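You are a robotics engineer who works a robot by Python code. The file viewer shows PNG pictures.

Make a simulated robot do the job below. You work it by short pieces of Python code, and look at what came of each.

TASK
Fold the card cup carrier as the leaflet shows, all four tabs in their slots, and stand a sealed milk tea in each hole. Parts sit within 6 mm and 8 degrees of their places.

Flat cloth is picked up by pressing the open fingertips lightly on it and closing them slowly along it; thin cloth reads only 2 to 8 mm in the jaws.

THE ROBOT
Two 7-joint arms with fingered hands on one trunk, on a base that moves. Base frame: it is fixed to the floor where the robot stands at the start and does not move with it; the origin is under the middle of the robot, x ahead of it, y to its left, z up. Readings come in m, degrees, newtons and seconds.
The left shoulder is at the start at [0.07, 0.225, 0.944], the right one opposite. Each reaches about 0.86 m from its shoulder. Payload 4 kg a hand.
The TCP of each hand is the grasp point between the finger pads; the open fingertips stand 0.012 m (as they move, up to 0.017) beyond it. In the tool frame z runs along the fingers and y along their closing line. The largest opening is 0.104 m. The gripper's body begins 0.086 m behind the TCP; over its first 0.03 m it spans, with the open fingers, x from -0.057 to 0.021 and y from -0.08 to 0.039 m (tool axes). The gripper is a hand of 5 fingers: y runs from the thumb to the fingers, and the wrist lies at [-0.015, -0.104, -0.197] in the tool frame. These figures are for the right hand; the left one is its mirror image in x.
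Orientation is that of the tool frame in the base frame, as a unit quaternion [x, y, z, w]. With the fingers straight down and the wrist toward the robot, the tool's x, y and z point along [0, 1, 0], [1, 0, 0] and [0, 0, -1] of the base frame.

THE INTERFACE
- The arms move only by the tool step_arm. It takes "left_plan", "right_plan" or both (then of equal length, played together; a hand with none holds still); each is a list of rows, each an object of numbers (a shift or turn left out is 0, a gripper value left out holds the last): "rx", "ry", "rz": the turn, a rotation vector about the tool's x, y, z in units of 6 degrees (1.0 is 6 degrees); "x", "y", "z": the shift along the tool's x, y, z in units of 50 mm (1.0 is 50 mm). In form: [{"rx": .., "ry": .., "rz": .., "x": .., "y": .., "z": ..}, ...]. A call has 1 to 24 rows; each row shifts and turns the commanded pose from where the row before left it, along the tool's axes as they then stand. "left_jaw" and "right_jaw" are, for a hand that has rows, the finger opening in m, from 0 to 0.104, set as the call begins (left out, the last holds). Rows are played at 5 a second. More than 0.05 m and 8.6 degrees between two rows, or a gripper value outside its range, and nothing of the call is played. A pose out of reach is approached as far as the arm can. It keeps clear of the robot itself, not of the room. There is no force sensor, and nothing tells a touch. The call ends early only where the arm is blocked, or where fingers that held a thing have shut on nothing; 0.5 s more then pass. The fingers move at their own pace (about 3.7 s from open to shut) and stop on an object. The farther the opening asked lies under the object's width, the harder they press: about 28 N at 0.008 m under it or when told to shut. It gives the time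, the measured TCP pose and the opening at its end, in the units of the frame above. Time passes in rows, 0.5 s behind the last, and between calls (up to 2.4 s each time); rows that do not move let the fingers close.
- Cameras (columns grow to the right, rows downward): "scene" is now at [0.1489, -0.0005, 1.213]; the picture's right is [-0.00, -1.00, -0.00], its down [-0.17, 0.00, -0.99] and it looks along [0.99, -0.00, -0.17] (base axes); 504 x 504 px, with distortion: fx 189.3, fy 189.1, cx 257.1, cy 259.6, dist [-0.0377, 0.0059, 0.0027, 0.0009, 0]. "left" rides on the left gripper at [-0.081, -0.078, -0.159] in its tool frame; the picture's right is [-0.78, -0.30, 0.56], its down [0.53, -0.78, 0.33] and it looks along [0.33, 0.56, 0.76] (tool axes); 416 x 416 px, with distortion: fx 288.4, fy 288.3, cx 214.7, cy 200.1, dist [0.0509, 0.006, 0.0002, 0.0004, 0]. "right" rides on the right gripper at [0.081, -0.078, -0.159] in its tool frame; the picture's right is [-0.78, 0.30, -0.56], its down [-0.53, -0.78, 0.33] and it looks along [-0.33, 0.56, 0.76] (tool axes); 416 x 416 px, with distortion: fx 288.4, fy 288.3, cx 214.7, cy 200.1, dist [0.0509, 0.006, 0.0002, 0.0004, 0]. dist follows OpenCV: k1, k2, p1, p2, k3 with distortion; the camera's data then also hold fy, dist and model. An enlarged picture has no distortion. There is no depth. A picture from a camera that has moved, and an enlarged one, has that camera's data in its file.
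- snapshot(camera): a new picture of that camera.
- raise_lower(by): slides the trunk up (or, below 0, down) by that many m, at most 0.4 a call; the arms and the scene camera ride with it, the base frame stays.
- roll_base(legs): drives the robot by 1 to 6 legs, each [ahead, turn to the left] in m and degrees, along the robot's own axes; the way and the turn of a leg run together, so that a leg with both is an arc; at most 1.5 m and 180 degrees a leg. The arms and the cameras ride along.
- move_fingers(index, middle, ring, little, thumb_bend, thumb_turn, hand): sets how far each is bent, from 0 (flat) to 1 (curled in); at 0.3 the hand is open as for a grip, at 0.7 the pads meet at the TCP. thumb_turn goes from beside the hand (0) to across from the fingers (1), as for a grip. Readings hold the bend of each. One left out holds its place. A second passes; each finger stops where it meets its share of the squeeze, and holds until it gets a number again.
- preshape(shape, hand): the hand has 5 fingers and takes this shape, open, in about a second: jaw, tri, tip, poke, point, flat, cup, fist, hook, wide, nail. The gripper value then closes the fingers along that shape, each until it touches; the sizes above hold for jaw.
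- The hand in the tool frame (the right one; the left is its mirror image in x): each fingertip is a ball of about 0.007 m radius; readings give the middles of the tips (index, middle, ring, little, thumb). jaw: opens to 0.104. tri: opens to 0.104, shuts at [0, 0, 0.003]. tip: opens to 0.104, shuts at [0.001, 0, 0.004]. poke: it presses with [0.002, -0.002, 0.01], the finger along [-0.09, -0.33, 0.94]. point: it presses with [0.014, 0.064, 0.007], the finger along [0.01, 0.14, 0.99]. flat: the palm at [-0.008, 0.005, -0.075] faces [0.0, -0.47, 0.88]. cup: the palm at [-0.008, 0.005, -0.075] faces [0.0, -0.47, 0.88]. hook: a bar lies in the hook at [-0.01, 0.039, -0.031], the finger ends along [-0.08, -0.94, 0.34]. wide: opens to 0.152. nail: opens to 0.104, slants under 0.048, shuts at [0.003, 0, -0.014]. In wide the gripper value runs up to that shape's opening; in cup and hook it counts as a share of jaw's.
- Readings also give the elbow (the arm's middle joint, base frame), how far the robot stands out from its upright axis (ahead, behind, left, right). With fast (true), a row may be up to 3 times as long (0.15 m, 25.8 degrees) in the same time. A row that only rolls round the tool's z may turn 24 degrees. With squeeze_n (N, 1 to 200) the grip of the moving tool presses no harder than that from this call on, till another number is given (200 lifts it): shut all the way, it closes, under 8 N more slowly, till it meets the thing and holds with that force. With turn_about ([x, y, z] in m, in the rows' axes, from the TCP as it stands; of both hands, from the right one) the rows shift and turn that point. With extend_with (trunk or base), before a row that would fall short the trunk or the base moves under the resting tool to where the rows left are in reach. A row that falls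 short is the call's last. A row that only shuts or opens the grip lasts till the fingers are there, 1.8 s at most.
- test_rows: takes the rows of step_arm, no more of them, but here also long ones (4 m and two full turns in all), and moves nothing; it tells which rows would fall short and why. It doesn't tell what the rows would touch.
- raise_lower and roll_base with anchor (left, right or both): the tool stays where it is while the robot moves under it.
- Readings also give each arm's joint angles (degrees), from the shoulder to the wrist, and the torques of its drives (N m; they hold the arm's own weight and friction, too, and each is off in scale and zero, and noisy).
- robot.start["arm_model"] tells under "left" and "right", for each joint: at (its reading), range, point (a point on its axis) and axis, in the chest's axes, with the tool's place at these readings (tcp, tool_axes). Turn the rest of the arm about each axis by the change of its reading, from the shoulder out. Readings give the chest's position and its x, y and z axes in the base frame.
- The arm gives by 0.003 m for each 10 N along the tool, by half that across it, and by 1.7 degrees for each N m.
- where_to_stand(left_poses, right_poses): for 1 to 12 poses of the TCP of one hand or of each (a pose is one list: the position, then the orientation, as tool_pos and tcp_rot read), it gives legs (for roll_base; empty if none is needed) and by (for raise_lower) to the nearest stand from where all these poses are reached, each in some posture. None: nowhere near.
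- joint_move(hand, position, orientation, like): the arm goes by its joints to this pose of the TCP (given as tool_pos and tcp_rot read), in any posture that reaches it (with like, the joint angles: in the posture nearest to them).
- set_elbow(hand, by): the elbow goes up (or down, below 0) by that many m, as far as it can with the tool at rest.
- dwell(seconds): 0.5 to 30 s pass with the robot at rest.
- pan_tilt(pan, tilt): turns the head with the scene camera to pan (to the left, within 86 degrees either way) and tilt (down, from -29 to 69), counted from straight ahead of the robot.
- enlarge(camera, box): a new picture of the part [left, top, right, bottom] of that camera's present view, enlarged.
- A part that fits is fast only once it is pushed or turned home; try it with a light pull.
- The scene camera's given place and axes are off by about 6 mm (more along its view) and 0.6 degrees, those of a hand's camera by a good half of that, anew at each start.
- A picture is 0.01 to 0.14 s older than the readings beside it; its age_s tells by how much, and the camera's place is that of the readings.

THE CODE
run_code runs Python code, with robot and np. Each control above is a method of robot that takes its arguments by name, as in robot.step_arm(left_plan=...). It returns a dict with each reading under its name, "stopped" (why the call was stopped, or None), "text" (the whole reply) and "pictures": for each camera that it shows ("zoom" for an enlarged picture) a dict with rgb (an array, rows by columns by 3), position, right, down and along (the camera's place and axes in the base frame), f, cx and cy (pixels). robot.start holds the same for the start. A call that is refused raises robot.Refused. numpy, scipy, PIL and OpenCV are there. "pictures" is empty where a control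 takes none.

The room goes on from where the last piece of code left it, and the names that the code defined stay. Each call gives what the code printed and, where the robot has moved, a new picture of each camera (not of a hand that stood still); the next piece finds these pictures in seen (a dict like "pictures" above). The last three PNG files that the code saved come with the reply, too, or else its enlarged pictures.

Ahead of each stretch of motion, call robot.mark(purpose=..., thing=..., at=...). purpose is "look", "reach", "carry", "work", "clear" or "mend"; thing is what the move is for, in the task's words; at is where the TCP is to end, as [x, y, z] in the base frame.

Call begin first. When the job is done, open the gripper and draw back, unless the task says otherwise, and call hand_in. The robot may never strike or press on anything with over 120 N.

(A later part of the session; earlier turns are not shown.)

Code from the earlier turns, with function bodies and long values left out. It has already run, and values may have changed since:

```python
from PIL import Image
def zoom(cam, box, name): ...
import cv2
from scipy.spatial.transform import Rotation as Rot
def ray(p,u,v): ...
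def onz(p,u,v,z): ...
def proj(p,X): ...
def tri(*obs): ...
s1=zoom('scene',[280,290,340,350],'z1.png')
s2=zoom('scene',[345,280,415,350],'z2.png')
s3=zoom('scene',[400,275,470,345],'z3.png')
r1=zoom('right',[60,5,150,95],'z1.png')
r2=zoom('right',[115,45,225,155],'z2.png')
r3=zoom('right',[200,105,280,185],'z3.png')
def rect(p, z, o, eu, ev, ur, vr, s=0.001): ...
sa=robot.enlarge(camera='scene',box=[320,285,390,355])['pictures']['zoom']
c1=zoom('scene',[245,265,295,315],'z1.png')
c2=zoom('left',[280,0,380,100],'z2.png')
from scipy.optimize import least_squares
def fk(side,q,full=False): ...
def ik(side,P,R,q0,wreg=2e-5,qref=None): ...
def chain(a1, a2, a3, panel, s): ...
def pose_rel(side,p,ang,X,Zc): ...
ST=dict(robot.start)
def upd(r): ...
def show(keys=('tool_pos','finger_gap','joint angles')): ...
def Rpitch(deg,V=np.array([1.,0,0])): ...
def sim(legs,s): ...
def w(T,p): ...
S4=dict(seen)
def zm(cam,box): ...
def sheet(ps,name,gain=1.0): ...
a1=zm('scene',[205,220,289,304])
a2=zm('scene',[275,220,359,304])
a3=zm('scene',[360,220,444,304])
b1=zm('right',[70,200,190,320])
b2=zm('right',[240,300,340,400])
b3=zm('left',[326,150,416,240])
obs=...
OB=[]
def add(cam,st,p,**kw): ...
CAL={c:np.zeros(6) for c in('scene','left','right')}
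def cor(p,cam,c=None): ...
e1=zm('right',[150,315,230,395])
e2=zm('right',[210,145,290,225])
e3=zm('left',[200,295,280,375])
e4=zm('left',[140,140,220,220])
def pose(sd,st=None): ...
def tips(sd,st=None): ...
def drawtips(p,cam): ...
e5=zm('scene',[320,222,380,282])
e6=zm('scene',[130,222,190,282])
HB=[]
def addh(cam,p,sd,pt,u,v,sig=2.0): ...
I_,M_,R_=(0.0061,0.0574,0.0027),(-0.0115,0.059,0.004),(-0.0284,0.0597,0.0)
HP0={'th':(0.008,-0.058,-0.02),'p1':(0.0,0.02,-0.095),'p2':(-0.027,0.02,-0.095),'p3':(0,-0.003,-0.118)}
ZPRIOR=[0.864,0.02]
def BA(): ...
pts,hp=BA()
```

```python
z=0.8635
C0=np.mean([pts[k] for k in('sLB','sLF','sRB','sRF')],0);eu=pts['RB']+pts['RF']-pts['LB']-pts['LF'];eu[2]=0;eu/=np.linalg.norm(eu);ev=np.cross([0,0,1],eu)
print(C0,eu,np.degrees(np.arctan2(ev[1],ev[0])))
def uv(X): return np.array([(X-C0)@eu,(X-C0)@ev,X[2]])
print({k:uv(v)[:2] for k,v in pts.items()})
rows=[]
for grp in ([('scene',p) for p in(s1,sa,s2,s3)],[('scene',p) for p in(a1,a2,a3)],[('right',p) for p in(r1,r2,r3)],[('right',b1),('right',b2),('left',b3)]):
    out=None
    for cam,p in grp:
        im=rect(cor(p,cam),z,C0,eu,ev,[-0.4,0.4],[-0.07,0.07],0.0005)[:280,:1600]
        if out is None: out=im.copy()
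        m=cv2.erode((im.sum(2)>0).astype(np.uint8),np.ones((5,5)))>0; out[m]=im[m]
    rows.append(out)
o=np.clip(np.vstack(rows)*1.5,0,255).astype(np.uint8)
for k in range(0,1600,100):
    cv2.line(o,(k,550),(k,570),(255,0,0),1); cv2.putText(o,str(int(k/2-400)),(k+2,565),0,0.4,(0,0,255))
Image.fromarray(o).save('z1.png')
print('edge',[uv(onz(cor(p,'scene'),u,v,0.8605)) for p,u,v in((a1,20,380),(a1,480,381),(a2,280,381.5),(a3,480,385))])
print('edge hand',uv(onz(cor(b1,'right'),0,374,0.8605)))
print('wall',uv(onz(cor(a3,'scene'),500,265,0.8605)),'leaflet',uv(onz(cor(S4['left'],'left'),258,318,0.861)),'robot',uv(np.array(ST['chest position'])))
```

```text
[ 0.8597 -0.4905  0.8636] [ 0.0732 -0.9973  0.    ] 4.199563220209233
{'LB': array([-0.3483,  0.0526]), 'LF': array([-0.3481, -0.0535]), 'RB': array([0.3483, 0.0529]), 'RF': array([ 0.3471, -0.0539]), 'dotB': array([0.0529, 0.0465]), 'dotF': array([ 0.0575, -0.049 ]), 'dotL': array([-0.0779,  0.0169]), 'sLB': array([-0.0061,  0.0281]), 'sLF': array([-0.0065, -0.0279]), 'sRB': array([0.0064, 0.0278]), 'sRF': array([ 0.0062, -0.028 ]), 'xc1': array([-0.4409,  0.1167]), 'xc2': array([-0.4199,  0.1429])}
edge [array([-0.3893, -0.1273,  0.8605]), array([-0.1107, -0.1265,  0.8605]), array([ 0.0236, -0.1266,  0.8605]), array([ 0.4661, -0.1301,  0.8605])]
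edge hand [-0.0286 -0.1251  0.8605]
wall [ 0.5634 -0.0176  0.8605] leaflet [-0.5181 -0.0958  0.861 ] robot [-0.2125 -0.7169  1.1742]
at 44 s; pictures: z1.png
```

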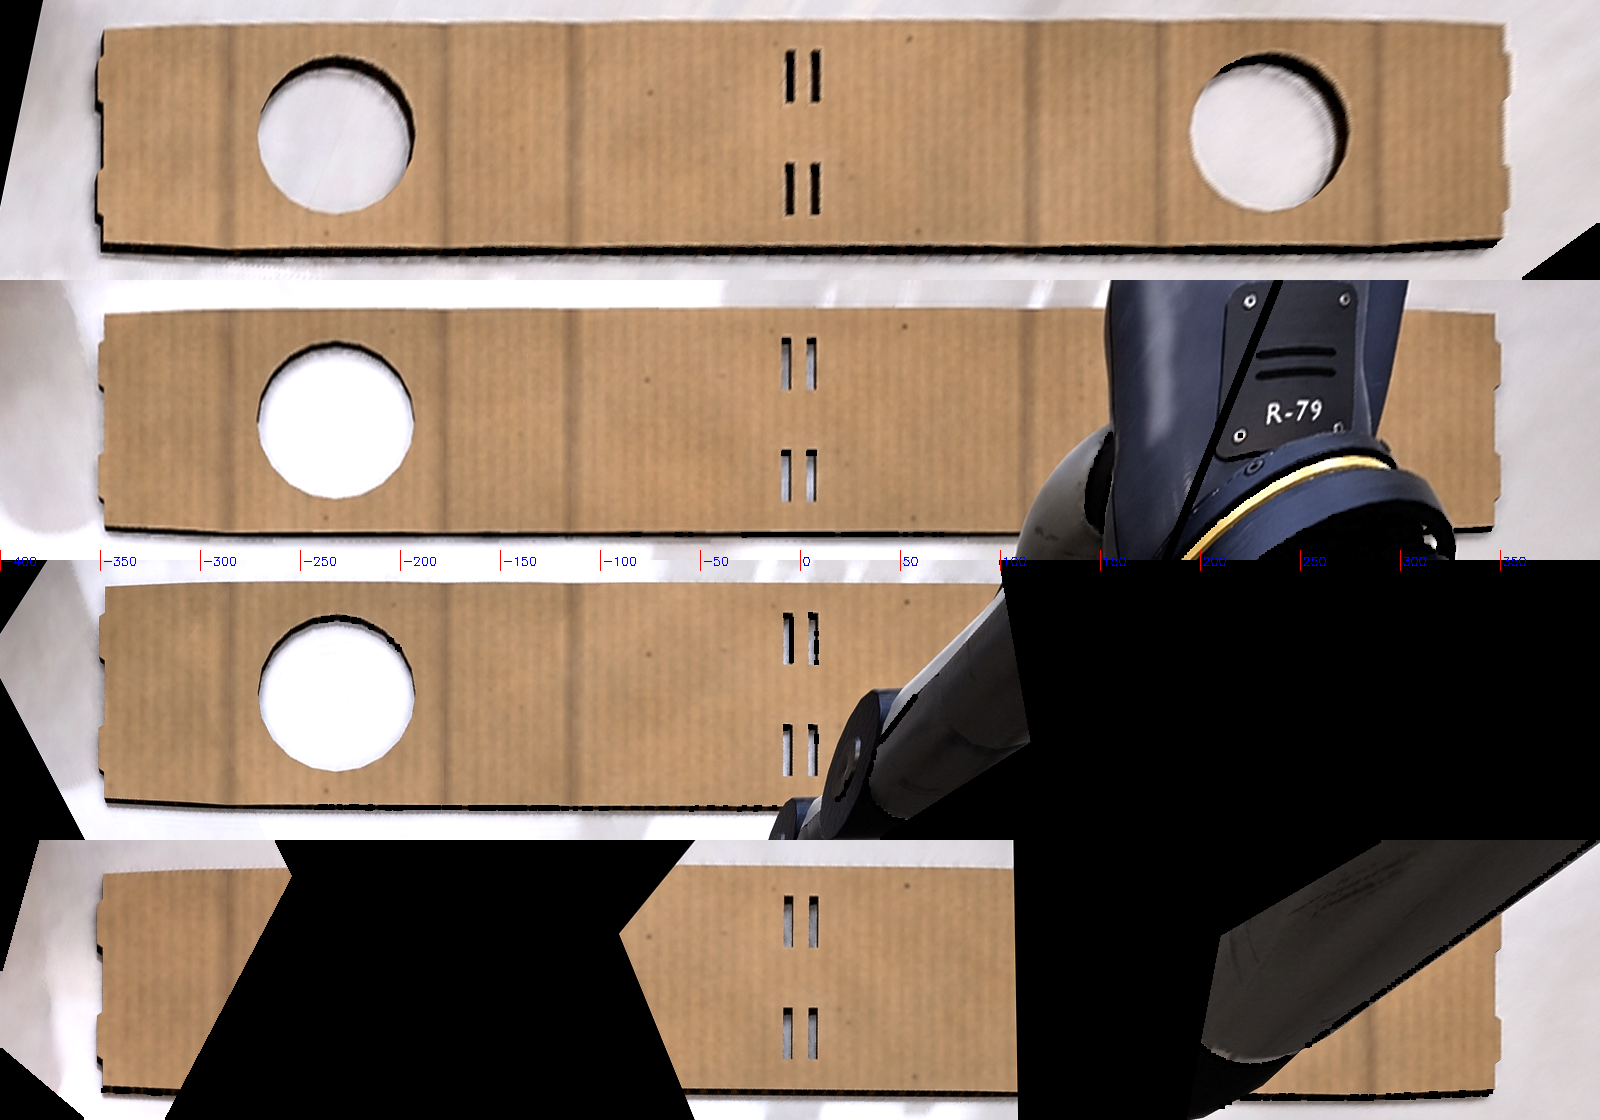

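```python
H1,H2,H3,END=0.114,0.1775,0.285,0.348
from scipy.spatial.transform import Slerp
EW=np.array([0,0,1.])
def W(u,v,z): return np.array([C0[0],C0[1],0])+u*eu+v*ev+z*EW
CMD={sd:pose(sd) for sd in('left','right')}
def torows(sd,poses):
    P,R=CMD[sd];rows=[]
    for P2,R2 in poses:
        d=R.T@(P2-P)/0.05;r=np.degrees(Rot.from_matrix(R.T@R2).as_rotvec())/6
        rows.append(dict(x=float(d[0]),y=float(d[1]),z=float(d[2]),rx=float(r[0]),ry=float(r[1]),rz=float(r[2])));P,R=P2,R2
    return rows
def interp(a,b,n,ease=False):
    sl=Slerp([0,1],Rot.from_matrix([a[1],b[1]]));ts=np.arange(1,n+1)/n
    if ease: ts=0.5*ts+0.5*(3*ts**2-2*ts**3)
    return [(a[0]+(b[0]-a[0])*t,sl(min(t,1)).as_matrix()) for t in ts]
def bez(ps,Ra,Rb,n,rt=(0,1)):
    ps=np.array(ps);sl=Slerp([0,1],Rot.from_matrix([Ra,Rb]));T=np.linspace(0,1,400);C=[]
    for t in T:
        q=ps.copy()
        while len(q)>1:q=q[:-1]*(1-t)+q[1:]*t
        C.append(q[0])
    C=np.array(C);s=np.r_[0,np.cumsum(np.linalg.norm(np.diff(C,axis=0),axis=1))];s/=s[-1]
    ts=np.arange(1,n+1)/n;te=0.5*ts+0.5*(3*ts**2-2*ts**3)
    return [(np.array([np.interp(t,s,C[:,i]) for i in range(3)]),sl(np.clip((t0-rt[0])/(rt[1]-rt[0]),0,1)).as_matrix()) for t,t0 in zip(te,ts)]
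def test(**pl):
    r=robot.test_rows(**{sd+'_plan':torows(sd,p) for sd,p in pl.items()});print(r['text']);return r
def go(left=None,right=None,**kw):
    pl={sd:p for sd,p in(('left',left),('right',right)) if p}
    r=upd(robot.step_arm(**{sd+'_plan':torows(sd,p) for sd,p in pl.items()},**kw))
    for sd,p in pl.items():
        CMD[sd]=pose(sd) if r.get('stopped') else p[-1]
        P,R=pose(sd);print(sd,'at',uv(P),'err mm',((uv(P)-uv(p[-1][0]))*1000).round(1),'deg',np.degrees(Rot.from_matrix(p[-1][1].T@R).as_rotvec()).round(1),'gap',ST[sd+'_finger_gap'],'q',ST[sd+'_joint angles'],'tq',ST[sd+'_joint torques'])
    extra=[l for l in r['text'].split('\n') if l.split(':')[0] not in robot.start]
    print('t',ST['clock'],'chest',ST['chest position'],extra)
    return r
RD=Rpitch(90,ev)
pl=interp(CMD['left'],(W(-0.29,0.016,0.90),RD),9,True);pr=interp(CMD['right'],(W(0.08,0.016,0.90),RD),9,True)
r=test(left=pl,right=pr);print(pl[-1][0]+np.array(ST['left_fingertips'])@RD.T)
```

```text
every row is in reach
left fingertips at the last pose, as now bent (base frame): [[0.913, -0.201, 0.898], [0.913, -0.183, 0.896], [0.912, -0.166, 0.9], [0.908, -0.152, 0.919], [0.796, -0.203, 0.899]]
right fingertips at the last pose, as now bent (base frame): [[0.938, -0.559, 0.897], [0.941, -0.576, 0.896], [0.942, -0.593, 0.9], [0.941, -0.608, 0.919], [0.823, -0.573, 0.898]]
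[[ 0.9123 -0.2016  0.8974]
 [ 0.9122 -0.1848  0.8959]
 [ 0.913  -0.1675  0.8999]
 [ 0.9082 -0.1534  0.9194]
 [ 0.7957 -0.2036  0.8979]]
at 44 s; pictures: scene
```

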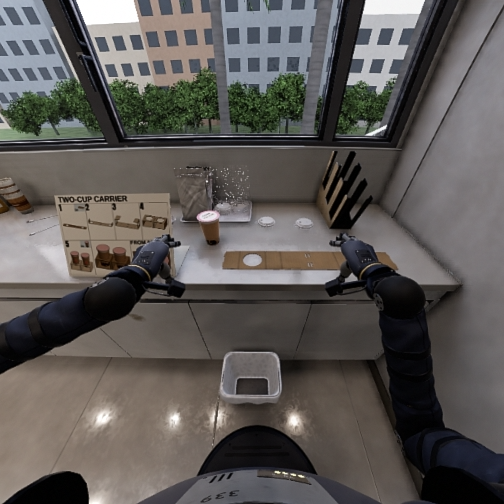

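```python
robot.mark(purpose='reach',thing='card cup carrier',at=W(0.08,0.016,0.876).tolist())
r=go(pl,pr,left_jaw=0.036,right_jaw=0.036)
for sd in('left','right'):print(ST[sd+'_fingertips'],ST[sd+'_bend'],[uv(t) for t in tips(sd)])
```

```text
left at [-0.2911  0.015   0.8991] err mm [-1.1 -1.  -0.9] deg [0.1 0.1 0.1] gap 0.0365 q [68.2, 10.2, -59.4, 57.4, 34.2, -69.7, 40.3] tq [18.75, -0.18, 5.74, 4.89, -0.66, 0.49, 0.1]
right at [0.0799 0.0171 0.8994] err mm [-0.1  1.1 -0.6] deg [0.1 0.1 0.1] gap 0.0357 q [51.9, 16.9, -10.7, 63.0, 19.0, -76.2, 2.4] tq [19.02, 2.6, 1.95, 6.43, 0.07, 0.77, -0.05]
t 47.3 chest [0.131, -0.3321, 1.1723] ["left joints allow a turn about the tool's z of: [60.0, -50.0]", "right joints allow a turn about the tool's z of: [80.0, -50.0]"]
[[-0.0058, 0.0251, 0.0044], [0.0112, 0.0243, 0.0041], [0.027, 0.0263, 0.0001], [0.0426, 0.0284, -0.0127], [0.0, -0.0262, 0.0027]] [0.56, 0.56, 0.56, 0.56, 0.55, 1.0] [array([-0.2853,  0.0401,  0.8947]), array([-0.3023,  0.0393,  0.895 ]), array([-0.3181,  0.0414,  0.899 ]), array([-0.3337,  0.0435,  0.9118]), array([-0.2911, -0.0112,  0.8964])]
[[0.0054, 0.025, 0.0034], [-0.0104, 0.0247, 0.0043], [-0.0261, 0.026, 0.0002], [-0.0415, 0.0276, -0.0116], [-0.0004, -0.0257, 0.0027]] [0.56, 0.56, 0.56, 0.56, 0.56, 1.0] [array([0.0746, 0.0421, 0.896 ]), array([0.0904, 0.0418, 0.8951]), array([0.1061, 0.043 , 0.8991]), array([0.1215, 0.0446, 0.9109]), array([ 0.0803, -0.0086,  0.8967])]
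at 47 s; pictures: scene, right, left
```

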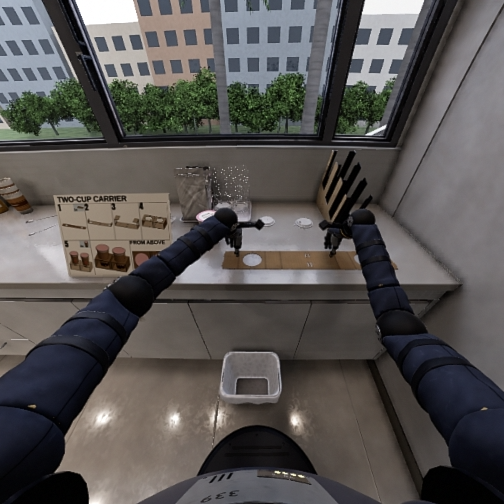

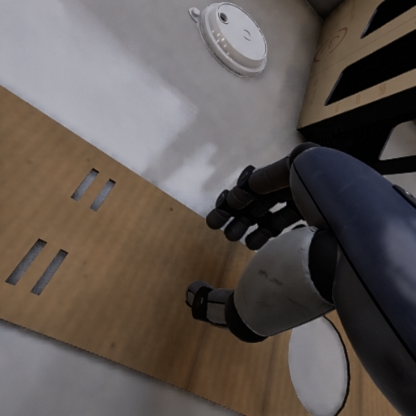

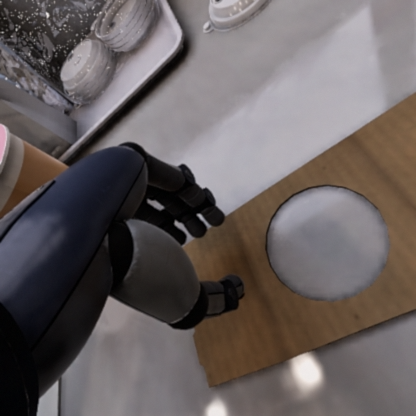

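```python
S5=dict(seen)
def drawpts(p,cam,P):
    q=cor(p,cam);im=p['rgb'].copy()
    for X in P:
        if (X-q['position'])@q['along']<0.02: continue
        u,v=proj(q,X)[0]
        if abs(u)<2000 and abs(v)<2000: cv2.circle(im,(int(round(u)),int(round(v))),2,(0,255,0),-1)
    return dict(p,rgb=im)
f1=zm('right',[0,225,80,305]);f2=zm('right',[55,150,135,230]);f3=zm('right',[135,170,215,250]);f4=zm('left',[175,336,255,416])
sheet([drawpts(f1,'right',pts.values()),drawpts(f2,'right',pts.values()),drawpts(f3,'right',pts.values()),drawpts(f4,'left',pts.values())],'z1.png',1.3)
g1=zm('scene',[200,200,284,284]);g2=zm('scene',[295,200,379,284])
sheet([drawtips(drawpts(g1,'scene',pts.values()),'scene'),drawtips(drawpts(g2,'scene',pts.values()),'scene')],'z2.png',1.4)
```

```text
at 47 s; pictures: z1.png, z2.png
```

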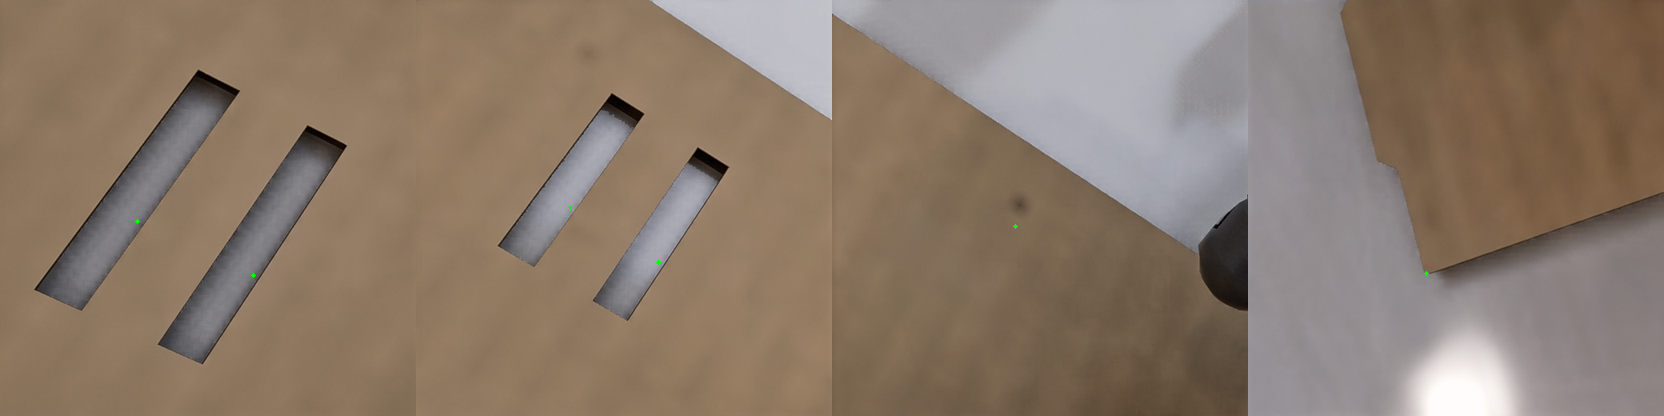

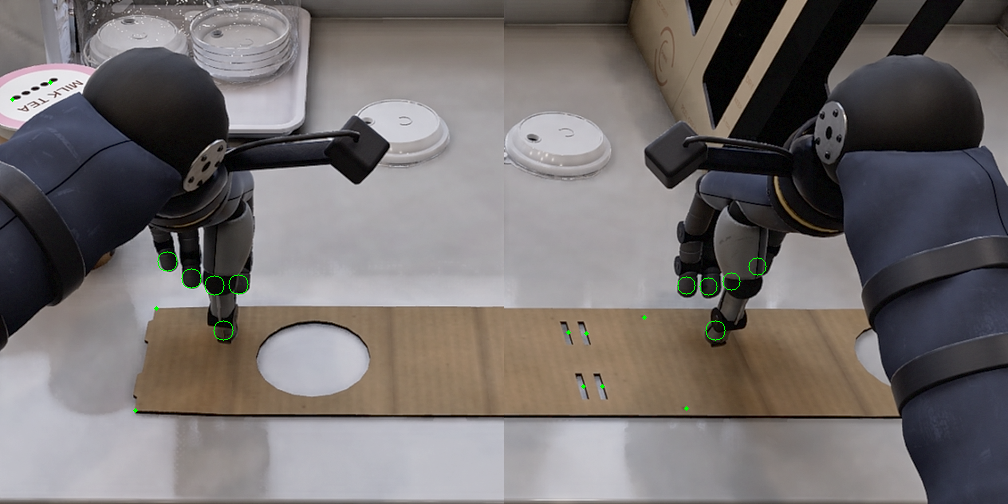

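```python
def quadc(a,b,c,d):
    h=lambda p:np.r_[p,1.];x=np.cross(np.cross(h(a),h(c)),np.cross(h(b),h(d)));return tuple(x[:2]/x[2])
add('right',1,f1,sLF=quadc((198,70),(240,91),(82,311),(34,289)),sRF=quadc((307,125.5),(347.5,146),(203,364),(158,343.5)))
add('right',1,f2,sLB=quadc((196,93),(228,114),(118,267),(81.5,245.5)),sRB=quadc((282,147.5),(313,168),(212,321),(177,300)))
add('right',1,f3,dotB=(187.5,205));add('left',1,f4,LF=(179,273))
def BA():
    ids=sorted({o[3] for o in OB});hids=sorted({h[4] for h in HB if isinstance(h[4],str)})
    vk=lambda p:tuple(np.round(p['position'],4));views=sorted({vk(o[2]) for o in OB})
    x0=[np.zeros(18),np.zeros(3),[0.864]]
    for k in ids:
        o=[o for o in OB if o[3]==k][0];x0.append(onz(o[2],o[4],o[5],1.0 if k[0]=='x' else 0.864))
    for k in hids:x0.append(HP0[k])
    x0.append(np.zeros(6*len(views)));x0=np.concatenate(x0)
    def unpack(x):
        cal={c:x[6*i:6*i+6] for i,c in enumerate(('scene','left','right'))}
        pts={k:x[22+3*i:25+3*i] for i,k in enumerate(ids)};n=22+3*len(ids)
        return cal,x[18:21],x[21],pts,{k:x[n+3*i:n+3*i+3] for i,k in enumerate(hids)},dict(zip(views,x[n+3*len(hids):].reshape(-1,6)))
    def f(x):
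        cal,od,z0,pts,hp,vn=unpack(x);r=[]
        r+=list(cal['scene']/np.array([.005,.005,.008,.008,.008,.008]))
        for c in('left','right'): r+=list(cal[c]/np.array([.0025,.0025,.004,.005,.005,.005]))
        r+=list(od/np.array([.02,.02,.02]));r.append((z0-ZPRIOR[0])/ZPRIOR[1])
        for k in ids:
            if k[0]!='x': r.append((pts[k][2]-z0)/0.0002)
        for k in hids: r+=list((hp[k]-HP0[k])/0.02)
        for v in views: r+=list(vn[v]/np.array([.0007]*3+[.0015]*3))
        for cam,st,p,k,u,v in OB:
            X=pts[k].copy()
            if st==0: X[:2]+=od[:2]+od[2]*np.array([-(X[1]+0.5),X[0]-0.87])
            r+=list((proj(cor(p,cam,cal[cam]+vn[vk(p)]),X)[0]-[u,v])/1.0)
        for cam,p,sd,(P,R),pt,u,v,sig in HB:
            t=np.array(hp[pt] if isinstance(pt,str) else pt)*([1,1,1] if sd=='right' else [-1,1,1])
            r+=list((proj(cor(p,cam,cal[cam]),P+R@t)[0]-[u,v])/sig)
        return np.array(r)
    s=least_squares(f,x0,x_scale=0.01,loss='soft_l1',f_scale=2);cal,od,z0,pts,hp,vn=unpack(s.x)
    sd=np.sqrt(np.diag(np.linalg.inv(s.jac.T@s.jac)))
    print('cost',s.cost,len(s.fun),len(x0),'z0',z0,sd[21],'od',od);print(cal,sd[:18],hp);print(np.array(list(vn.values())))
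    CAL.update(cal);return pts,hp
pts,hp=BA();print({k:uv(v) for k,v in pts.items()})
q=cor(f1,'right');print([uv(onz(q,*a,pts['sLF'][2])) for a in((198,70),(240,91),(82,311),(34,289),(307,125.5),(347.5,146),(203,364),(158,343.5))])
```

```text
cost 82.82215530288705 227 121 z0 0.8633871866196063 0.0009274855340250842 od [ 0.0027  0.0002 -0.0019]
{'scene': array([0.0037, 0.0069, 0.0036, 0.0039, 0.0065, 0.005 ]), 'left': array([ 0.0026,  0.0022, -0.0019,  0.0005,  0.0049,  0.0015]), 'right': array([-0.0011,  0.0002,  0.0064, -0.0007, -0.0025, -0.0056])} [0.0014 0.0021 0.001  0.0034 0.0024 0.0006 0.0008 0.0008 0.0012 0.0032
 0.0032 0.0036 0.0005 0.0006 0.0009 0.0024 0.0022 0.0018] {'p1': array([-0.0106,  0.0037, -0.0988]), 'p2': array([-0.0365,  0.004 , -0.0981]), 'p3': array([-0.0089, -0.025 , -0.1164]), 'th': array([ 0.0143, -0.0547, -0.028 ])}
[[-0.0001 -0.0001  0.0004  0.0004 -0.001   0.0021]
 [-0.0002 -0.0001 -0.0002  0.0006 -0.0001 -0.0012]
 [-0.      0.0005 -0.0002 -0.001   0.0003 -0.0009]
 [ 0.0001 -0.0002 -0.      0.0004  0.0003 -0.0001]
 [-0.0002 -0.0002  0.0001  0.0003 -0.0006  0.0015]
 [-0.      0.      0.     -0.0001 -0.     -0.    ]
 [-0.0004 -0.0002  0.0001  0.0003 -0.0004  0.0002]
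 [-0.0001  0.0009  0.0002 -0.0004 -0.0001 -0.0008]]
{'LB': array([-0.3492,  0.0539,  0.8634]), 'LF': array([-0.3488, -0.0525,  0.8634]), 'RB': array([0.3483, 0.0564, 0.8634]), 'RF': array([ 0.3476, -0.05  ,  0.8634]), 'dotB': array([0.0527, 0.0491, 0.8634]), 'dotF': array([ 0.0572, -0.0465,  0.8634]), 'dotL': array([-0.078 ,  0.02  ,  0.8634]), 'sLB': array([-0.0067,  0.0308,  0.8634]), 'sLF': array([-0.0068, -0.0254,  0.8634]), 'sRB': array([0.006 , 0.0308, 0.8634]), 'sRF': array([ 0.0059, -0.0256,  0.8634]), 'xc1': array([-0.442 ,  0.1151,  0.9979]), 'xc2': array([-0.4212,  0.141 ,  0.9971])}
[array([-0.0097, -0.0117,  0.8634]), array([-0.0049, -0.0117,  0.8634]), array([-0.0049, -0.0378,  0.8634]), array([-0.0098, -0.0378,  0.8634]), array([ 0.003 , -0.0118,  0.8634]), array([ 0.0078, -0.0117,  0.8634]), array([ 0.0077, -0.0378,  0.8634]), array([ 0.0029, -0.0378,  0.8634])]
at 47 s; pictures: none, as the robot has not moved
```

```python
tq0={sd:np.array(ST[sd+'_joint torques']) for sd in('left','right')}
zs=[0.888,0.879,0.875,0.873]
r=go([(W(-0.29,0.016,z),RD) for z in zs],[(W(0.08,0.016,z),RD) for z in zs])
for sd in('left','right'):print(ST[sd+'_fingertips'],ST[sd+'_bend'],[round(t[2],4) for t in tips(sd)],np.array(ST[sd+'_joint torques'])-tq0[sd])
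g1=zm('scene',[200,215,284,299]);g2=zm('scene',[295,215,379,299]);sheet([g1,g2],'z1.png',1.4)
```

```text
left at [-0.2918  0.016   0.8751] err mm [-1.8 -0.   2.1] deg [-0.   0.2  0.1] gap 0.0366 q [66.3, 9.5, -59.8, 55.4, 32.9, -66.7, 40.4] tq [17.12, -1.23, 4.89, 4.37, -0.49, 0.23, 0.02]
right at [0.0805 0.0177 0.8748] err mm [0.5 1.7 1.8] deg [-0.2  0.2  0.1] gap 0.0363 q [50.1, 16.6, -10.7, 61.4, 18.9, -72.6, 2.1] tq [16.0, 1.77, 1.46, 4.86, -0.02, 0.27, -0.17]
t 48.3 chest [0.1296, -0.3321, 1.1728] ["left joints allow a turn about the tool's z of: [60.0, -50.0]", "right joints allow a turn about the tool's z of: [80.0, -50.0]"]
[[-0.0058, 0.0251, 0.0044], [0.0112, 0.0243, 0.0041], [0.027, 0.0263, 0.0001], [0.0426, 0.0284, -0.0127], [0.0, -0.0262, 0.0027]] [0.56, 0.56, 0.56, 0.56, 0.55, 1.0] [np.float64(0.8707), np.float64(0.871), np.float64(0.8751), np.float64(0.8879), np.float64(0.8724)] [-1.63 -1.05 -0.85 -0.52  0.17 -0.26 -0.08]
[[0.0054, 0.025, 0.0034], [-0.0104, 0.0247, 0.0043], [-0.0261, 0.026, 0.0002], [-0.0415, 0.0276, -0.0116], [-0.0004, -0.0257, 0.0027]] [0.56, 0.56, 0.56, 0.56, 0.56, 1.0] [np.float64(0.8715), np.float64(0.8705), np.float64(0.8746), np.float64(0.8864), np.float64(0.872)] [-3.02 -0.83 -0.49 -1.57 -0.09 -0.5  -0.12]
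at 48 s; pictures: scene, right, left, z1.png
```

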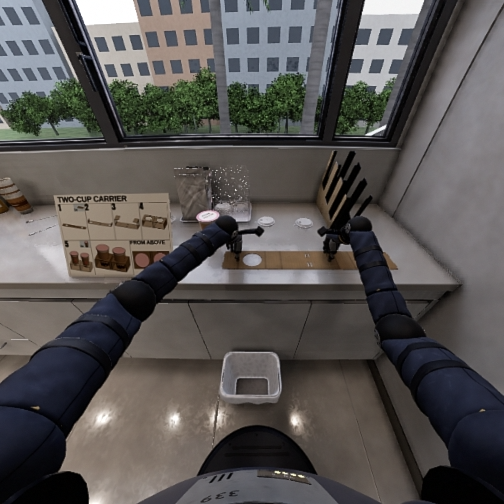

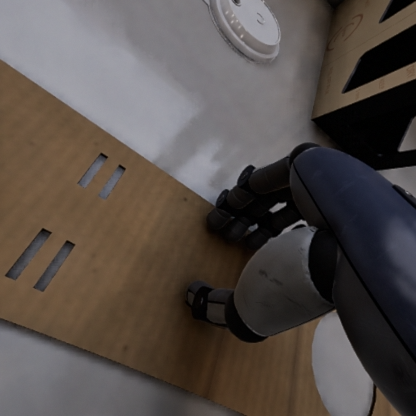

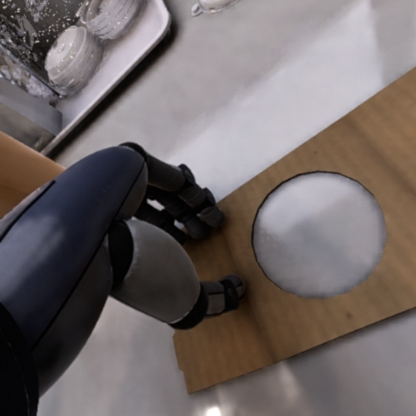

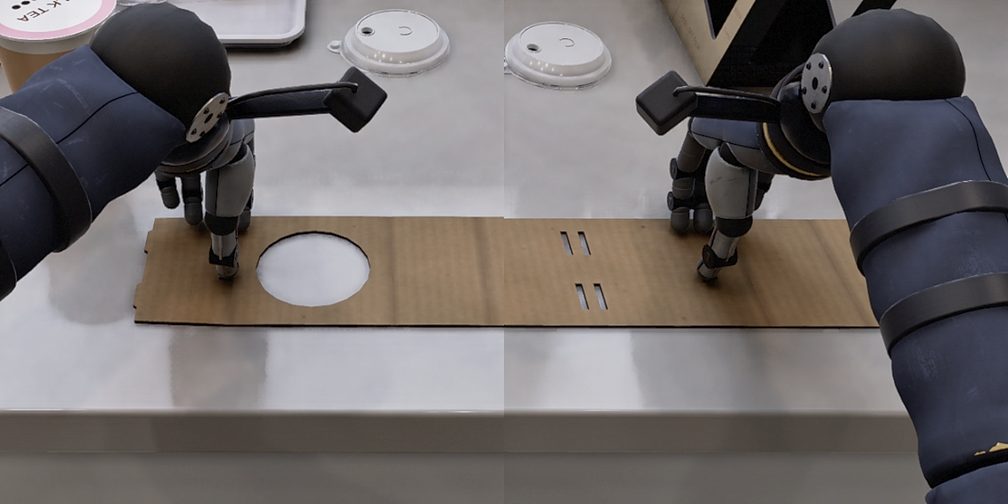

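```python
E=np.array([uv(onz(cor(p,'scene'),u,v,0.8605)) for p,u,v in((a1,20,380),(a1,480,381),(a2,280,381.5),(a3,480,385))]);print(E)
dv=-0.107;du=-0.105
robot.mark(purpose='work',thing='card cup carrier: slide to the counter edge',at=W(0.08+du,0.016+dv,0.873).tolist())
r=go(interp(CMD['left'],(W(-0.29+du,0.016+dv+0.001,0.873),RD),10,True),interp(CMD['right'],(W(0.08+du,0.016+dv-0.001,0.873),RD),10,True))
g1=zm('scene',[180,230,264,314]);g2=zm('scene',[255,230,339,314]);g3=zm('scene',[320,230,404,314]);sheet([g1,g2,g3],'z1.png',1.4)
```

```text
[[-0.3896 -0.127   0.8605]
 [-0.1107 -0.1258  0.8605]
 [ 0.0236 -0.1257  0.8605]
 [ 0.4659 -0.1285  0.8605]]
left at [-0.3976 -0.0899  0.8724] err mm [-2.6  0.1 -0.6] deg [-0.   0.2  0.1] gap 0.0373 q [55.2, 36.1, -58.2, 93.5, 35.8, -74.4, 47.6] tq [14.53, 2.12, 7.51, 4.6, -0.61, 0.35, 0.02]
right at [-0.0227 -0.0903  0.8749] err mm [2.3 1.7 1.9] deg [-0.3 -0.   0.2] gap 0.038 q [33.1, 12.6, -15.1, 95.7, 10.4, -88.4, 16.7] tq [12.11, 0.08, 1.18, 5.13, 0.28, -0.04, -0.03]
t 50.8 chest [0.1298, -0.3331, 1.1738] ["left joints allow a turn about the tool's z of: [120.0, -130.0]", "right joints allow a turn about the tool's z of: [100.0, -130.0]"]
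at 51 s; pictures: scene, right, left, z1.png
```

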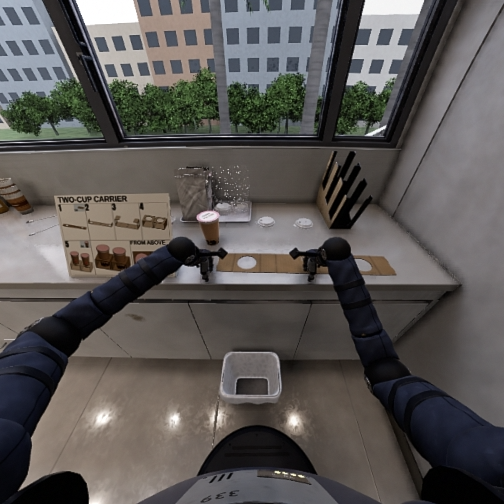

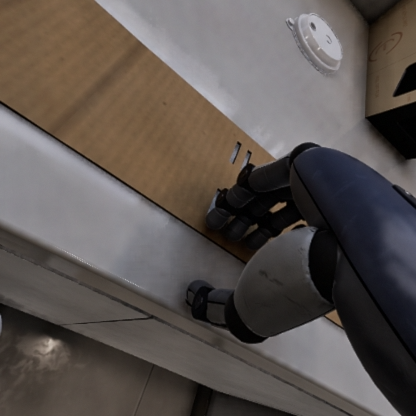

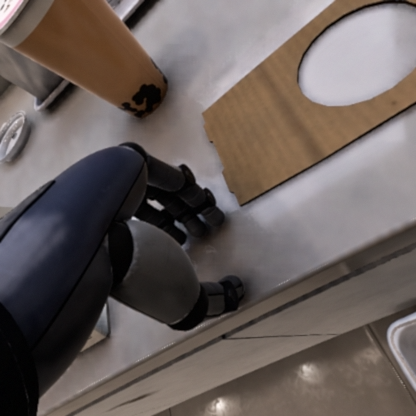

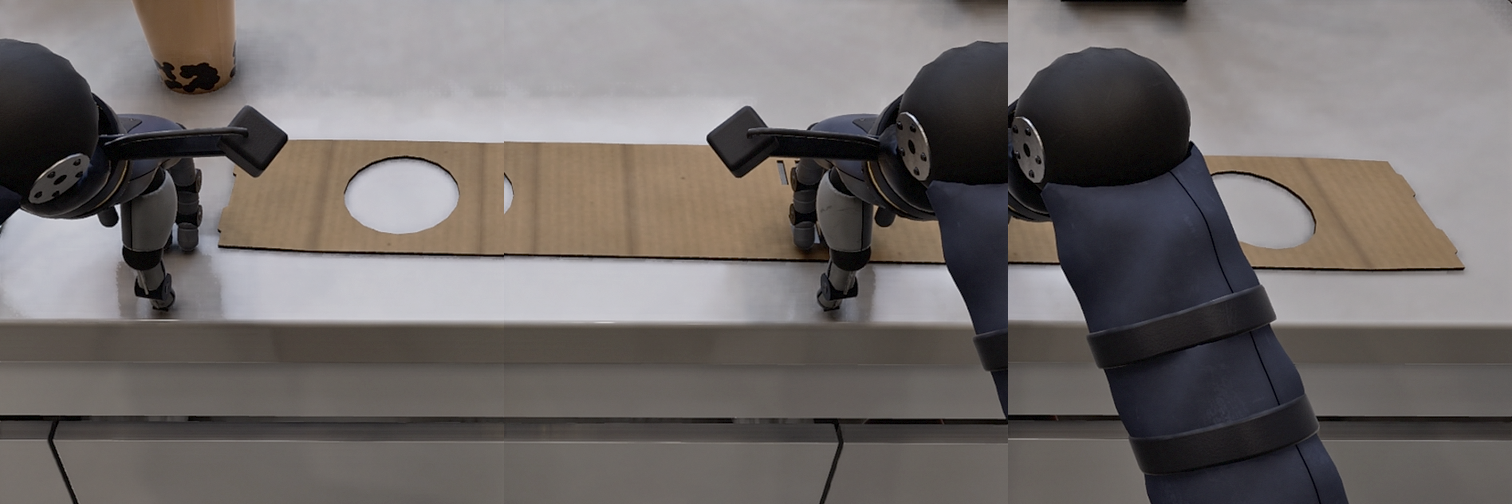

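```python
ZT=0.8605;ZC=0.8635
def cardpose(LF,RF):
    d=RF-LF;d=d[:2]/np.linalg.norm(d[:2]);n=np.array([-d[1],d[0]]);return (LF[:2]+RF[:2])/2+0.0532*n,d,n
LF=uv(onz(cor(g1,'scene'),218,245,ZC));RF=uv(onz(cor(g3,'scene'),456,267,ZC))
print(LF,RF,uv(onz(cor(seen['left'],'left'),240,205,ZC)))
c,d,n=cardpose(LF,RF);print(c,d)
cT=np.array([-0.105,-0.107])
R100=Rpitch(100,ev);pl={};tg={}
for sd,sg,fi in(('left',-1,1),('right',1,0)):
    h0=c+sg*0.2315*d;h1=cT+[sg*0.2315,0];e=(h1-h0)/np.linalg.norm(h1-h0)
    off=R100@np.array(ST[sd+'_fingertips'][fi])
    A=W(*(h0+0.022*e),0.8665)-off;tg[sd]=W(*(h1+0.0332*e),0.8665)-off
    P0=CMD[sd][0]
    pl[sd]=bez([P0,P0+0.04*EW,A+0.05*EW,A+0.004*EW],CMD[sd][1],R100,10,(0.1,0.8))+[(A,R100)]
    print(sd,h0,e,uv(A),uv(tg[sd]))
r=test(**pl)
if 'every row' in r['text']:
    robot.mark(purpose='mend',thing='card cup carrier: hook the holes',at=pl['right'][-1][0].tolist())
    go(**pl)
    for sd in('left','right'):print([round(t[2],4) for t in tips(sd)])
    g1=zm('scene',[200,230,284,314]);g3=zm('scene',[320,230,404,314]);sheet([g1,g3],'z1.png',1.4)
```

```text
[-0.3706 -0.0655  0.8635] [ 0.3232 -0.0806  0.8635] [-0.3702 -0.066   0.8635]
[-0.0225 -0.0198] [ 0.9998 -0.0218]
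left [-0.254  -0.0148] [-0.6668 -0.7452] [-0.2575 -0.0544  0.8748] [-0.3474 -0.155   0.8748]
right [ 0.2089 -0.0249] [-0.7083 -0.7059] [ 0.2008 -0.0631  0.8725] [ 0.1105 -0.1531  0.8725]
every row is in reach
left fingertips at the last pose, as now bent (base frame): [[0.811, -0.241, 0.867], [0.81, -0.224, 0.867], [0.811, -0.208, 0.871], [0.814, -0.192, 0.882], [0.761, -0.238, 0.877]]
right fingertips at the last pose, as now bent (base frame): [[0.834, -0.687, 0.865], [0.836, -0.705, 0.864], [0.839, -0.72, 0.868], [0.844, -0.735, 0.879], [0.786, -0.697, 0.874]]
left at [-0.2599 -0.0533  0.877 ] err mm [-2.5  1.1  2.2] deg [ 0.1 -0.3  0.2] gap 0.0374 q [65.8, 10.7, -62.1, 66.2, 39.4, -80.4, 46.0] tq [17.01, -0.88, 6.2, 4.72, -0.52, 0.2, 0.12]
right at [ 0.2019 -0.0613  0.8765] err mm [1.1 1.8 4. ] deg [-0.4  0.2 -0.2] gap 0.0369 q [45.4, 28.4, -2.9, 66.2, 27.9, -85.6, -8.1] tq [13.27, 6.28, 2.17, 4.51, -0.38, 0.19, -0.06]
t 53.5 chest [0.1294, -0.3328, 1.1738] ["left joints allow a turn about the tool's z of: [80.0, -60.0]", "right joints allow a turn about the tool's z of: [100.0, -50.0]"]
[np.float64(0.8685), np.float64(0.8687), np.float64(0.8722), np.float64(0.8843), np.float64(0.8789)]
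[np.float64(0.8695), np.float64(0.8684), np.float64(0.8719), np.float64(0.8832), np.float64(0.8781)]
at 53 s; pictures: scene, right, left, z1.png
```

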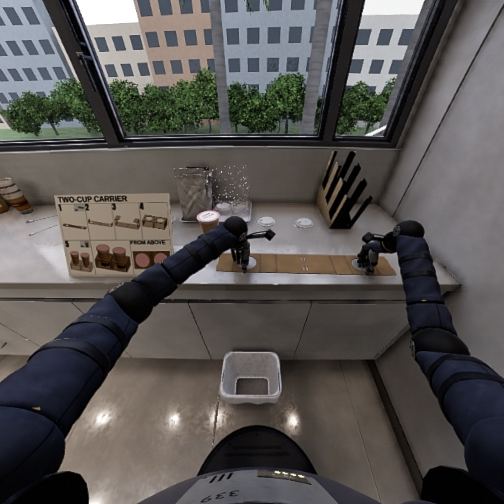

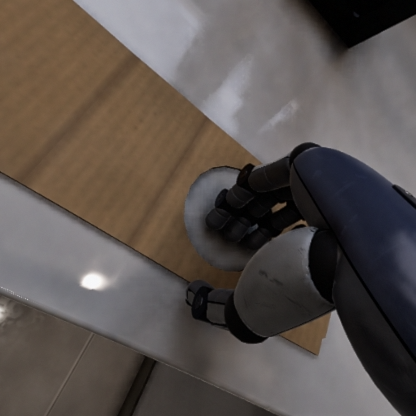

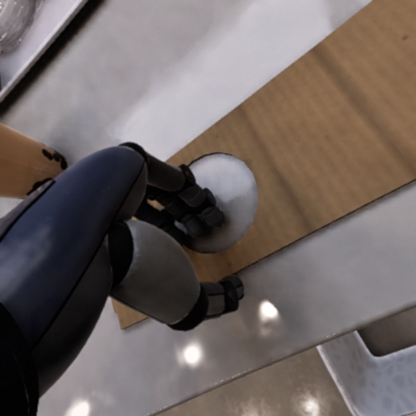

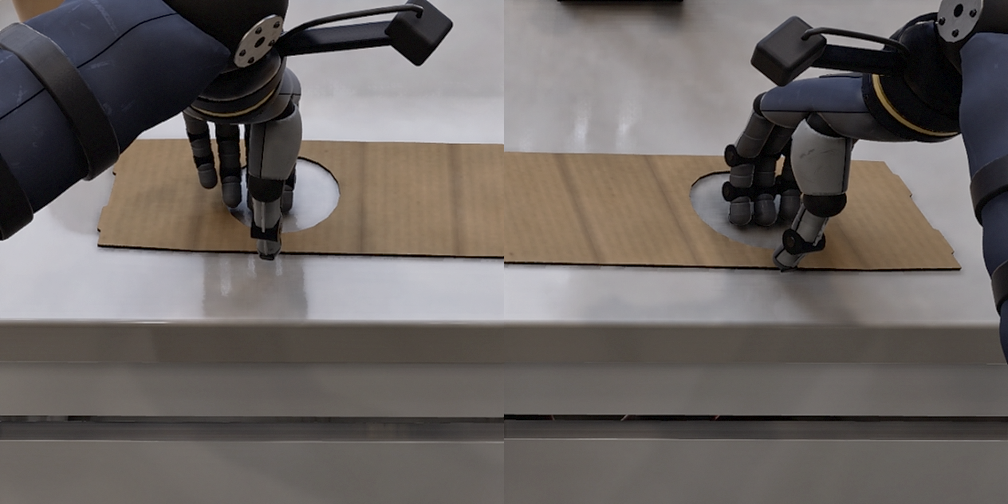

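```python
pl={}
for sd,zz in(('left',0.8758),('right',0.8753)):
    a=CMD[sd][0].copy();a[2]=zz;b=tg[sd].copy();b[2]=zz
    b+= (0.002*eu-0.001*ev) if sd=='left' else (-0.002*eu-0.002*ev)
    pl[sd]=interp((a,R100),(b,R100),11,True)
robot.mark(purpose='work',thing='card cup carrier: slide to the counter edge',at=pl['right'][-1][0].tolist())
go(**pl)
g1=zm('scene',[180,240,264,324]);g2=zm('scene',[255,240,339,324]);g3=zm('scene',[320,240,404,324]);sheet([g1,g2,g3],'z1.png',1.4)
```

```text
left at [-0.3476 -0.1563  0.8749] err mm [-2.2 -0.3 -0.9] deg [ 0.1 -0.3  0.2] gap 0.0372 q [55.2, 32.3, -58.3, 100.7, 40.9, -88.9, 53.1] tq [15.13, 0.79, 7.31, 3.97, -0.53, 0.19, -0.03]
right at [ 0.1091 -0.1545  0.8747] err mm [ 0.7  0.6 -0.6] deg [-0.3  0.   0.1] gap 0.0363 q [27.9, 25.7, -2.0, 100.2, 25.7, -99.0, 6.9] tq [12.26, 4.81, 2.33, 4.5, 0.18, 0.22, -0.08]
t 56.2 chest [0.1304, -0.3313, 1.1728] ["left joints allow a turn about the tool's z of: [140.0, -140.0]", "right joints allow a turn about the tool's z of: [160.0, -120.0]"]
at 56 s; pictures: scene, right, left, z1.png
```

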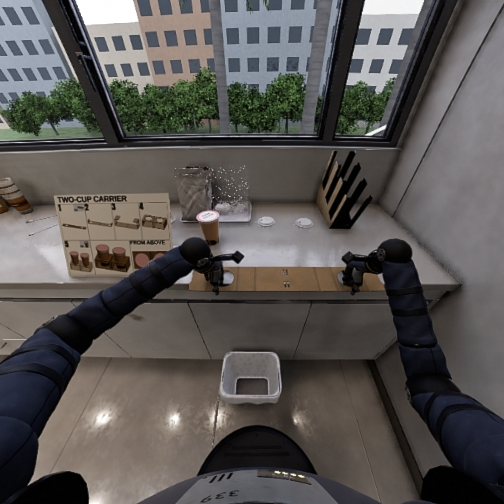

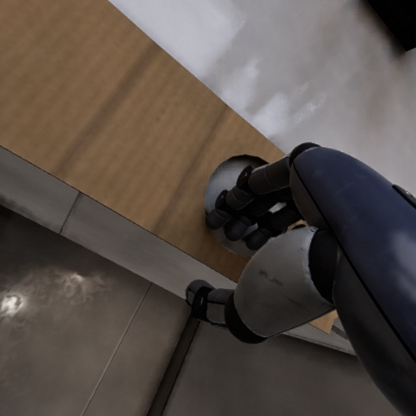

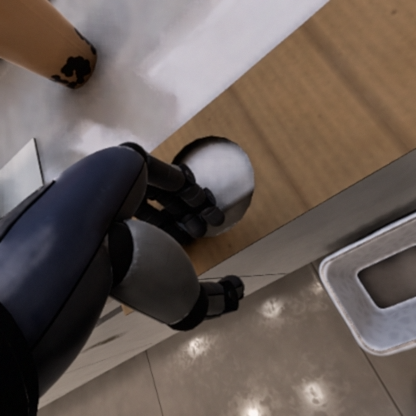

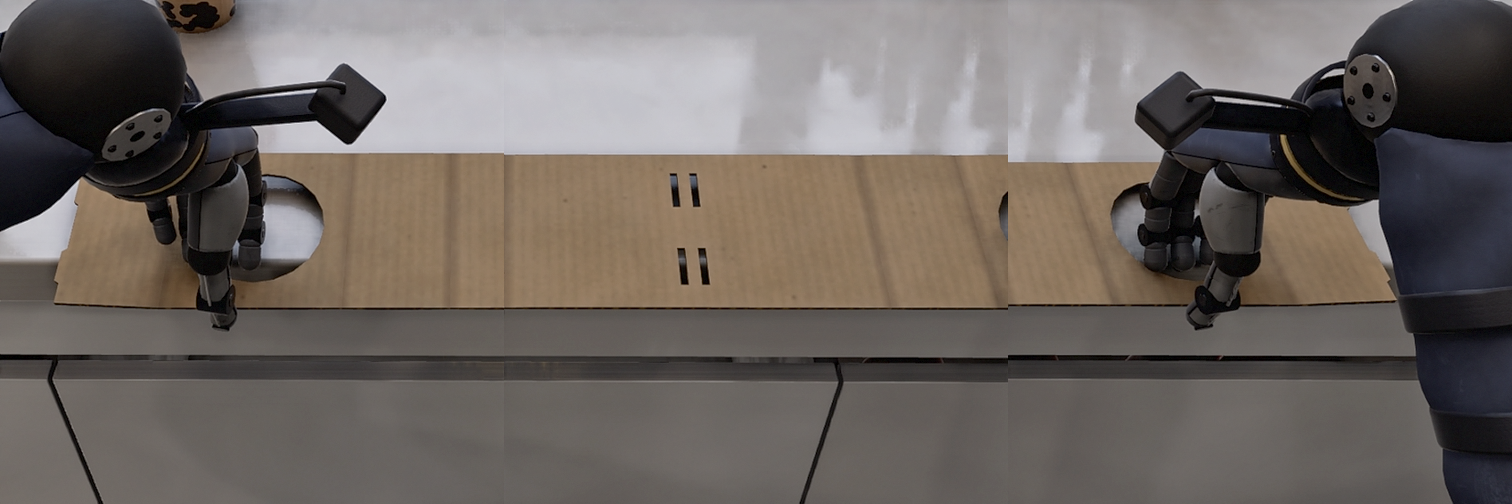

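```python
ZC=0.8638
LF=uv(onz(cor(g1,'scene'),54,302.5,ZC));print(LF)
sl=[uv(onz(cor(g2,'scene'),u-504,v,ZC)) for u,v in((675,190),(695,190),(683.5,266.5),(705,266.5))];print(np.mean(sl,0),sl)
print('front',[uv(onz(cor(p,'scene'),u,v,ZC)) for p,u,v in((g1,170,306),(g1,450,306.5),(g2,450,308),(g3,250,305))])
print('hand',uv(onz(cor(seen['right'],'right'),0,145,ZC)),uv(onz(cor(seen['right'],'right'),235,281,ZC)),uv(onz(cor(seen['left'],'left'),415,149,ZC)),uv(onz(cor(seen['left'],'left'),200,276,ZC)))
def line2(*os):
    A=[];b=[]
    for p,cam,u,v in os:
        o,d=ray(cor(p,cam),u,v);n=np.cross(d,eu);n/=np.linalg.norm(n);A.append([n@ev,n[2]]);b.append(n@(o-W(0,0,0)))
    return np.linalg.lstsq(np.array(A),np.array(b),rcond=None)[0]
print('slab bottom edge',line2((s1,'scene',250,479),(a1,'scene',250,421)),line2((s2,'scene',250,440),(a2,'scene',200,422)))
```

```text
[-0.4495 -0.1635  0.8638]
[-0.1045 -0.1016  0.8638] [array([-0.1103, -0.0694,  0.8638]), array([-0.0974, -0.0693,  0.8638]), array([-0.1116, -0.1338,  0.8638]), array([-0.0987, -0.1338,  0.8638])]
front [array([-0.3815, -0.1656,  0.8638]), array([-0.219 , -0.165 ,  0.8638]), array([ 0.0419, -0.1644,  0.8638]), array([ 0.1552, -0.1627,  0.8638])]
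hand [-0.0193 -0.1601  0.8638] [ 0.1389 -0.1592  0.8638] [-0.2176 -0.1634  0.8638] [-0.3699 -0.1641  0.8638]
slab bottom edge [-0.1265  0.8222] [-0.1281  0.8243]
at 56 s; pictures: none, as the robot has not moved
```

```python
ZM=0.8625   # mid-plane of the flat card
card=dict(c=np.array([-0.1045,-0.104]),a=0.0)
def cframe():
    a=card['a'];U=np.cos(a)*eu+np.sin(a)*ev;return W(*card['c'],ZM),U,np.cross(EW,U)
def hp_(sd,p,ang,v):
    O,U,V=cframe();U=U*(1 if sd=='right' else -1);n=-np.sin(ang)*U+np.cos(ang)*EW
    return O+p[0]*U+p[1]*EW+v*V,np.stack([np.cross(n,V),n,V],1)
def hpose(sd,a1,a2,a3,panel,s,v): return hp_(sd,*chain(a1,a2,a3,panel,s),v)
pl={}
for sd in('left','right'):
    P0=CMD[sd][0];B=hpose(sd,0,0,0,3,0.034,-0.085)
    pl[sd]=bez([P0,P0+0.05*EW+0.008*ev,B[0]-0.05*ev+0.02*EW,B[0]],CMD[sd][1],B[1],15,(0.1,1))
r=test(**pl)
r=test(**{sd:[pl[sd][7],pl[sd][-1]]+[hpose(sd,0,0,a,3,0.034,-0.046) for a in (0,30,60,90,120)]+[hpose(sd,0,a,90,2,0.04,-0.046) for a in (0,30,60,90,120)]+[hpose(sd,a,90,90,2,0.04,-0.046) for a in (30,60,90)] for sd in pl})
```

```text
every row is in reach
left fingertips at the last pose, as now bent (base frame): [[0.646, -0.086, 0.888], [0.644, -0.069, 0.888], [0.639, -0.054, 0.889], [0.626, -0.039, 0.891], [0.643, -0.08, 0.837]]
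right fingertips at the last pose, as now bent (base frame): [[0.69, -0.712, 0.887], [0.692, -0.729, 0.887], [0.689, -0.745, 0.888], [0.678, -0.761, 0.89], [0.69, -0.718, 0.836]]
every row is in reach
left fingertips at the last pose, as now bent (base frame): [[0.701, -0.316, 0.902], [0.702, -0.333, 0.902], [0.7, -0.349, 0.901], [0.689, -0.365, 0.899], [0.7, -0.322, 0.953]]
right fingertips at the last pose, as now bent (base frame): [[0.712, -0.476, 0.9], [0.711, -0.459, 0.9], [0.706, -0.444, 0.899], [0.693, -0.43, 0.897], [0.711, -0.471, 0.951]]
at 56 s; pictures: scene
```

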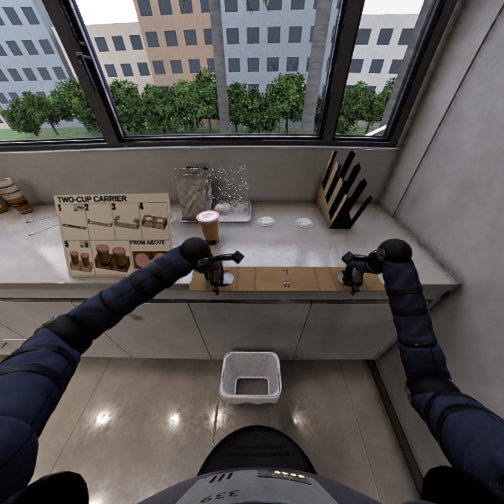

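```python
pl={}
for sd in('left','right'):
    P0,R0=CMD[sd];B=hpose(sd,0,0,0,3,0.034,-0.085)
    P1=P0+0.004*EW+0.002*ev+0.001*eu;P2=P0+0.012*EW+0.004*ev+0.002*eu
    pl[sd]=[(P1,R0),(P2,R0)]+bez([P2,P2+0.04*EW,B[0]-0.06*ev+0.02*EW,B[0]],R0,B[1],15,(0.05,1))
    T=np.array([[uv(P+R@np.array(t)) for t in ST[sd+'_fingertips']] for P,R in pl[sd]])
    print(np.hypot(np.maximum(-0.165-T[...,1],0),T[...,2]-ZM).min(1))
robot.mark(purpose='reach',thing='end flaps of the card cup carrier',at=hpose('right',0,0,0,3,0.034,-0.046)[0].tolist())
go(**pl)
g1=zm('scene',[180,240,264,324]);g2=zm('scene',[255,240,339,324]);g3=zm('scene',[320,240,404,324]);sheet([g1,g2,g3],'z1.png',1.4)
```

```text
[0.0088 0.0168 0.0229 0.0315 0.0382 0.0426 0.0453 0.0466 0.0467 0.0469
 0.0472 0.0472 0.0458 0.0421 0.0374 0.0337 0.0314]
[0.0086 0.0166 0.0232 0.0318 0.0382 0.0424 0.0445 0.0463 0.0466 0.0468
 0.0473 0.0476 0.0468 0.0439 0.039  0.0345 0.0316]
left at [-0.4251 -0.1882  0.8636] err mm [-1.6  0.8  1.1] deg [ 0.1 -0.1 -0.1] gap 0.0372 q [19.7, 40.3, -70.8, 87.1, -104.0, -82.5, 136.8] tq [7.1, 4.55, 5.02, 5.07, -0.78, -0.82, 0.06]
right at [ 0.2164 -0.1887  0.8632] err mm [1.9 0.3 0.7] deg [-0.   0.2 -0.3] gap 0.038 q [-8.1, 37.3, -9.5, 74.4, 37.8, 63.2, 1.5] tq [4.92, 9.87, 4.22, 5.19, 0.18, 0.76, -0.06]
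t 61.3 chest [0.1305, -0.3313, 1.174] ["left joints allow a turn about the tool's z of: [100.0, -70.0]", "right joints allow a turn about the tool's z of: [130.0, -320.0]"]
at 61 s; pictures: scene, right, left, z1.png
```

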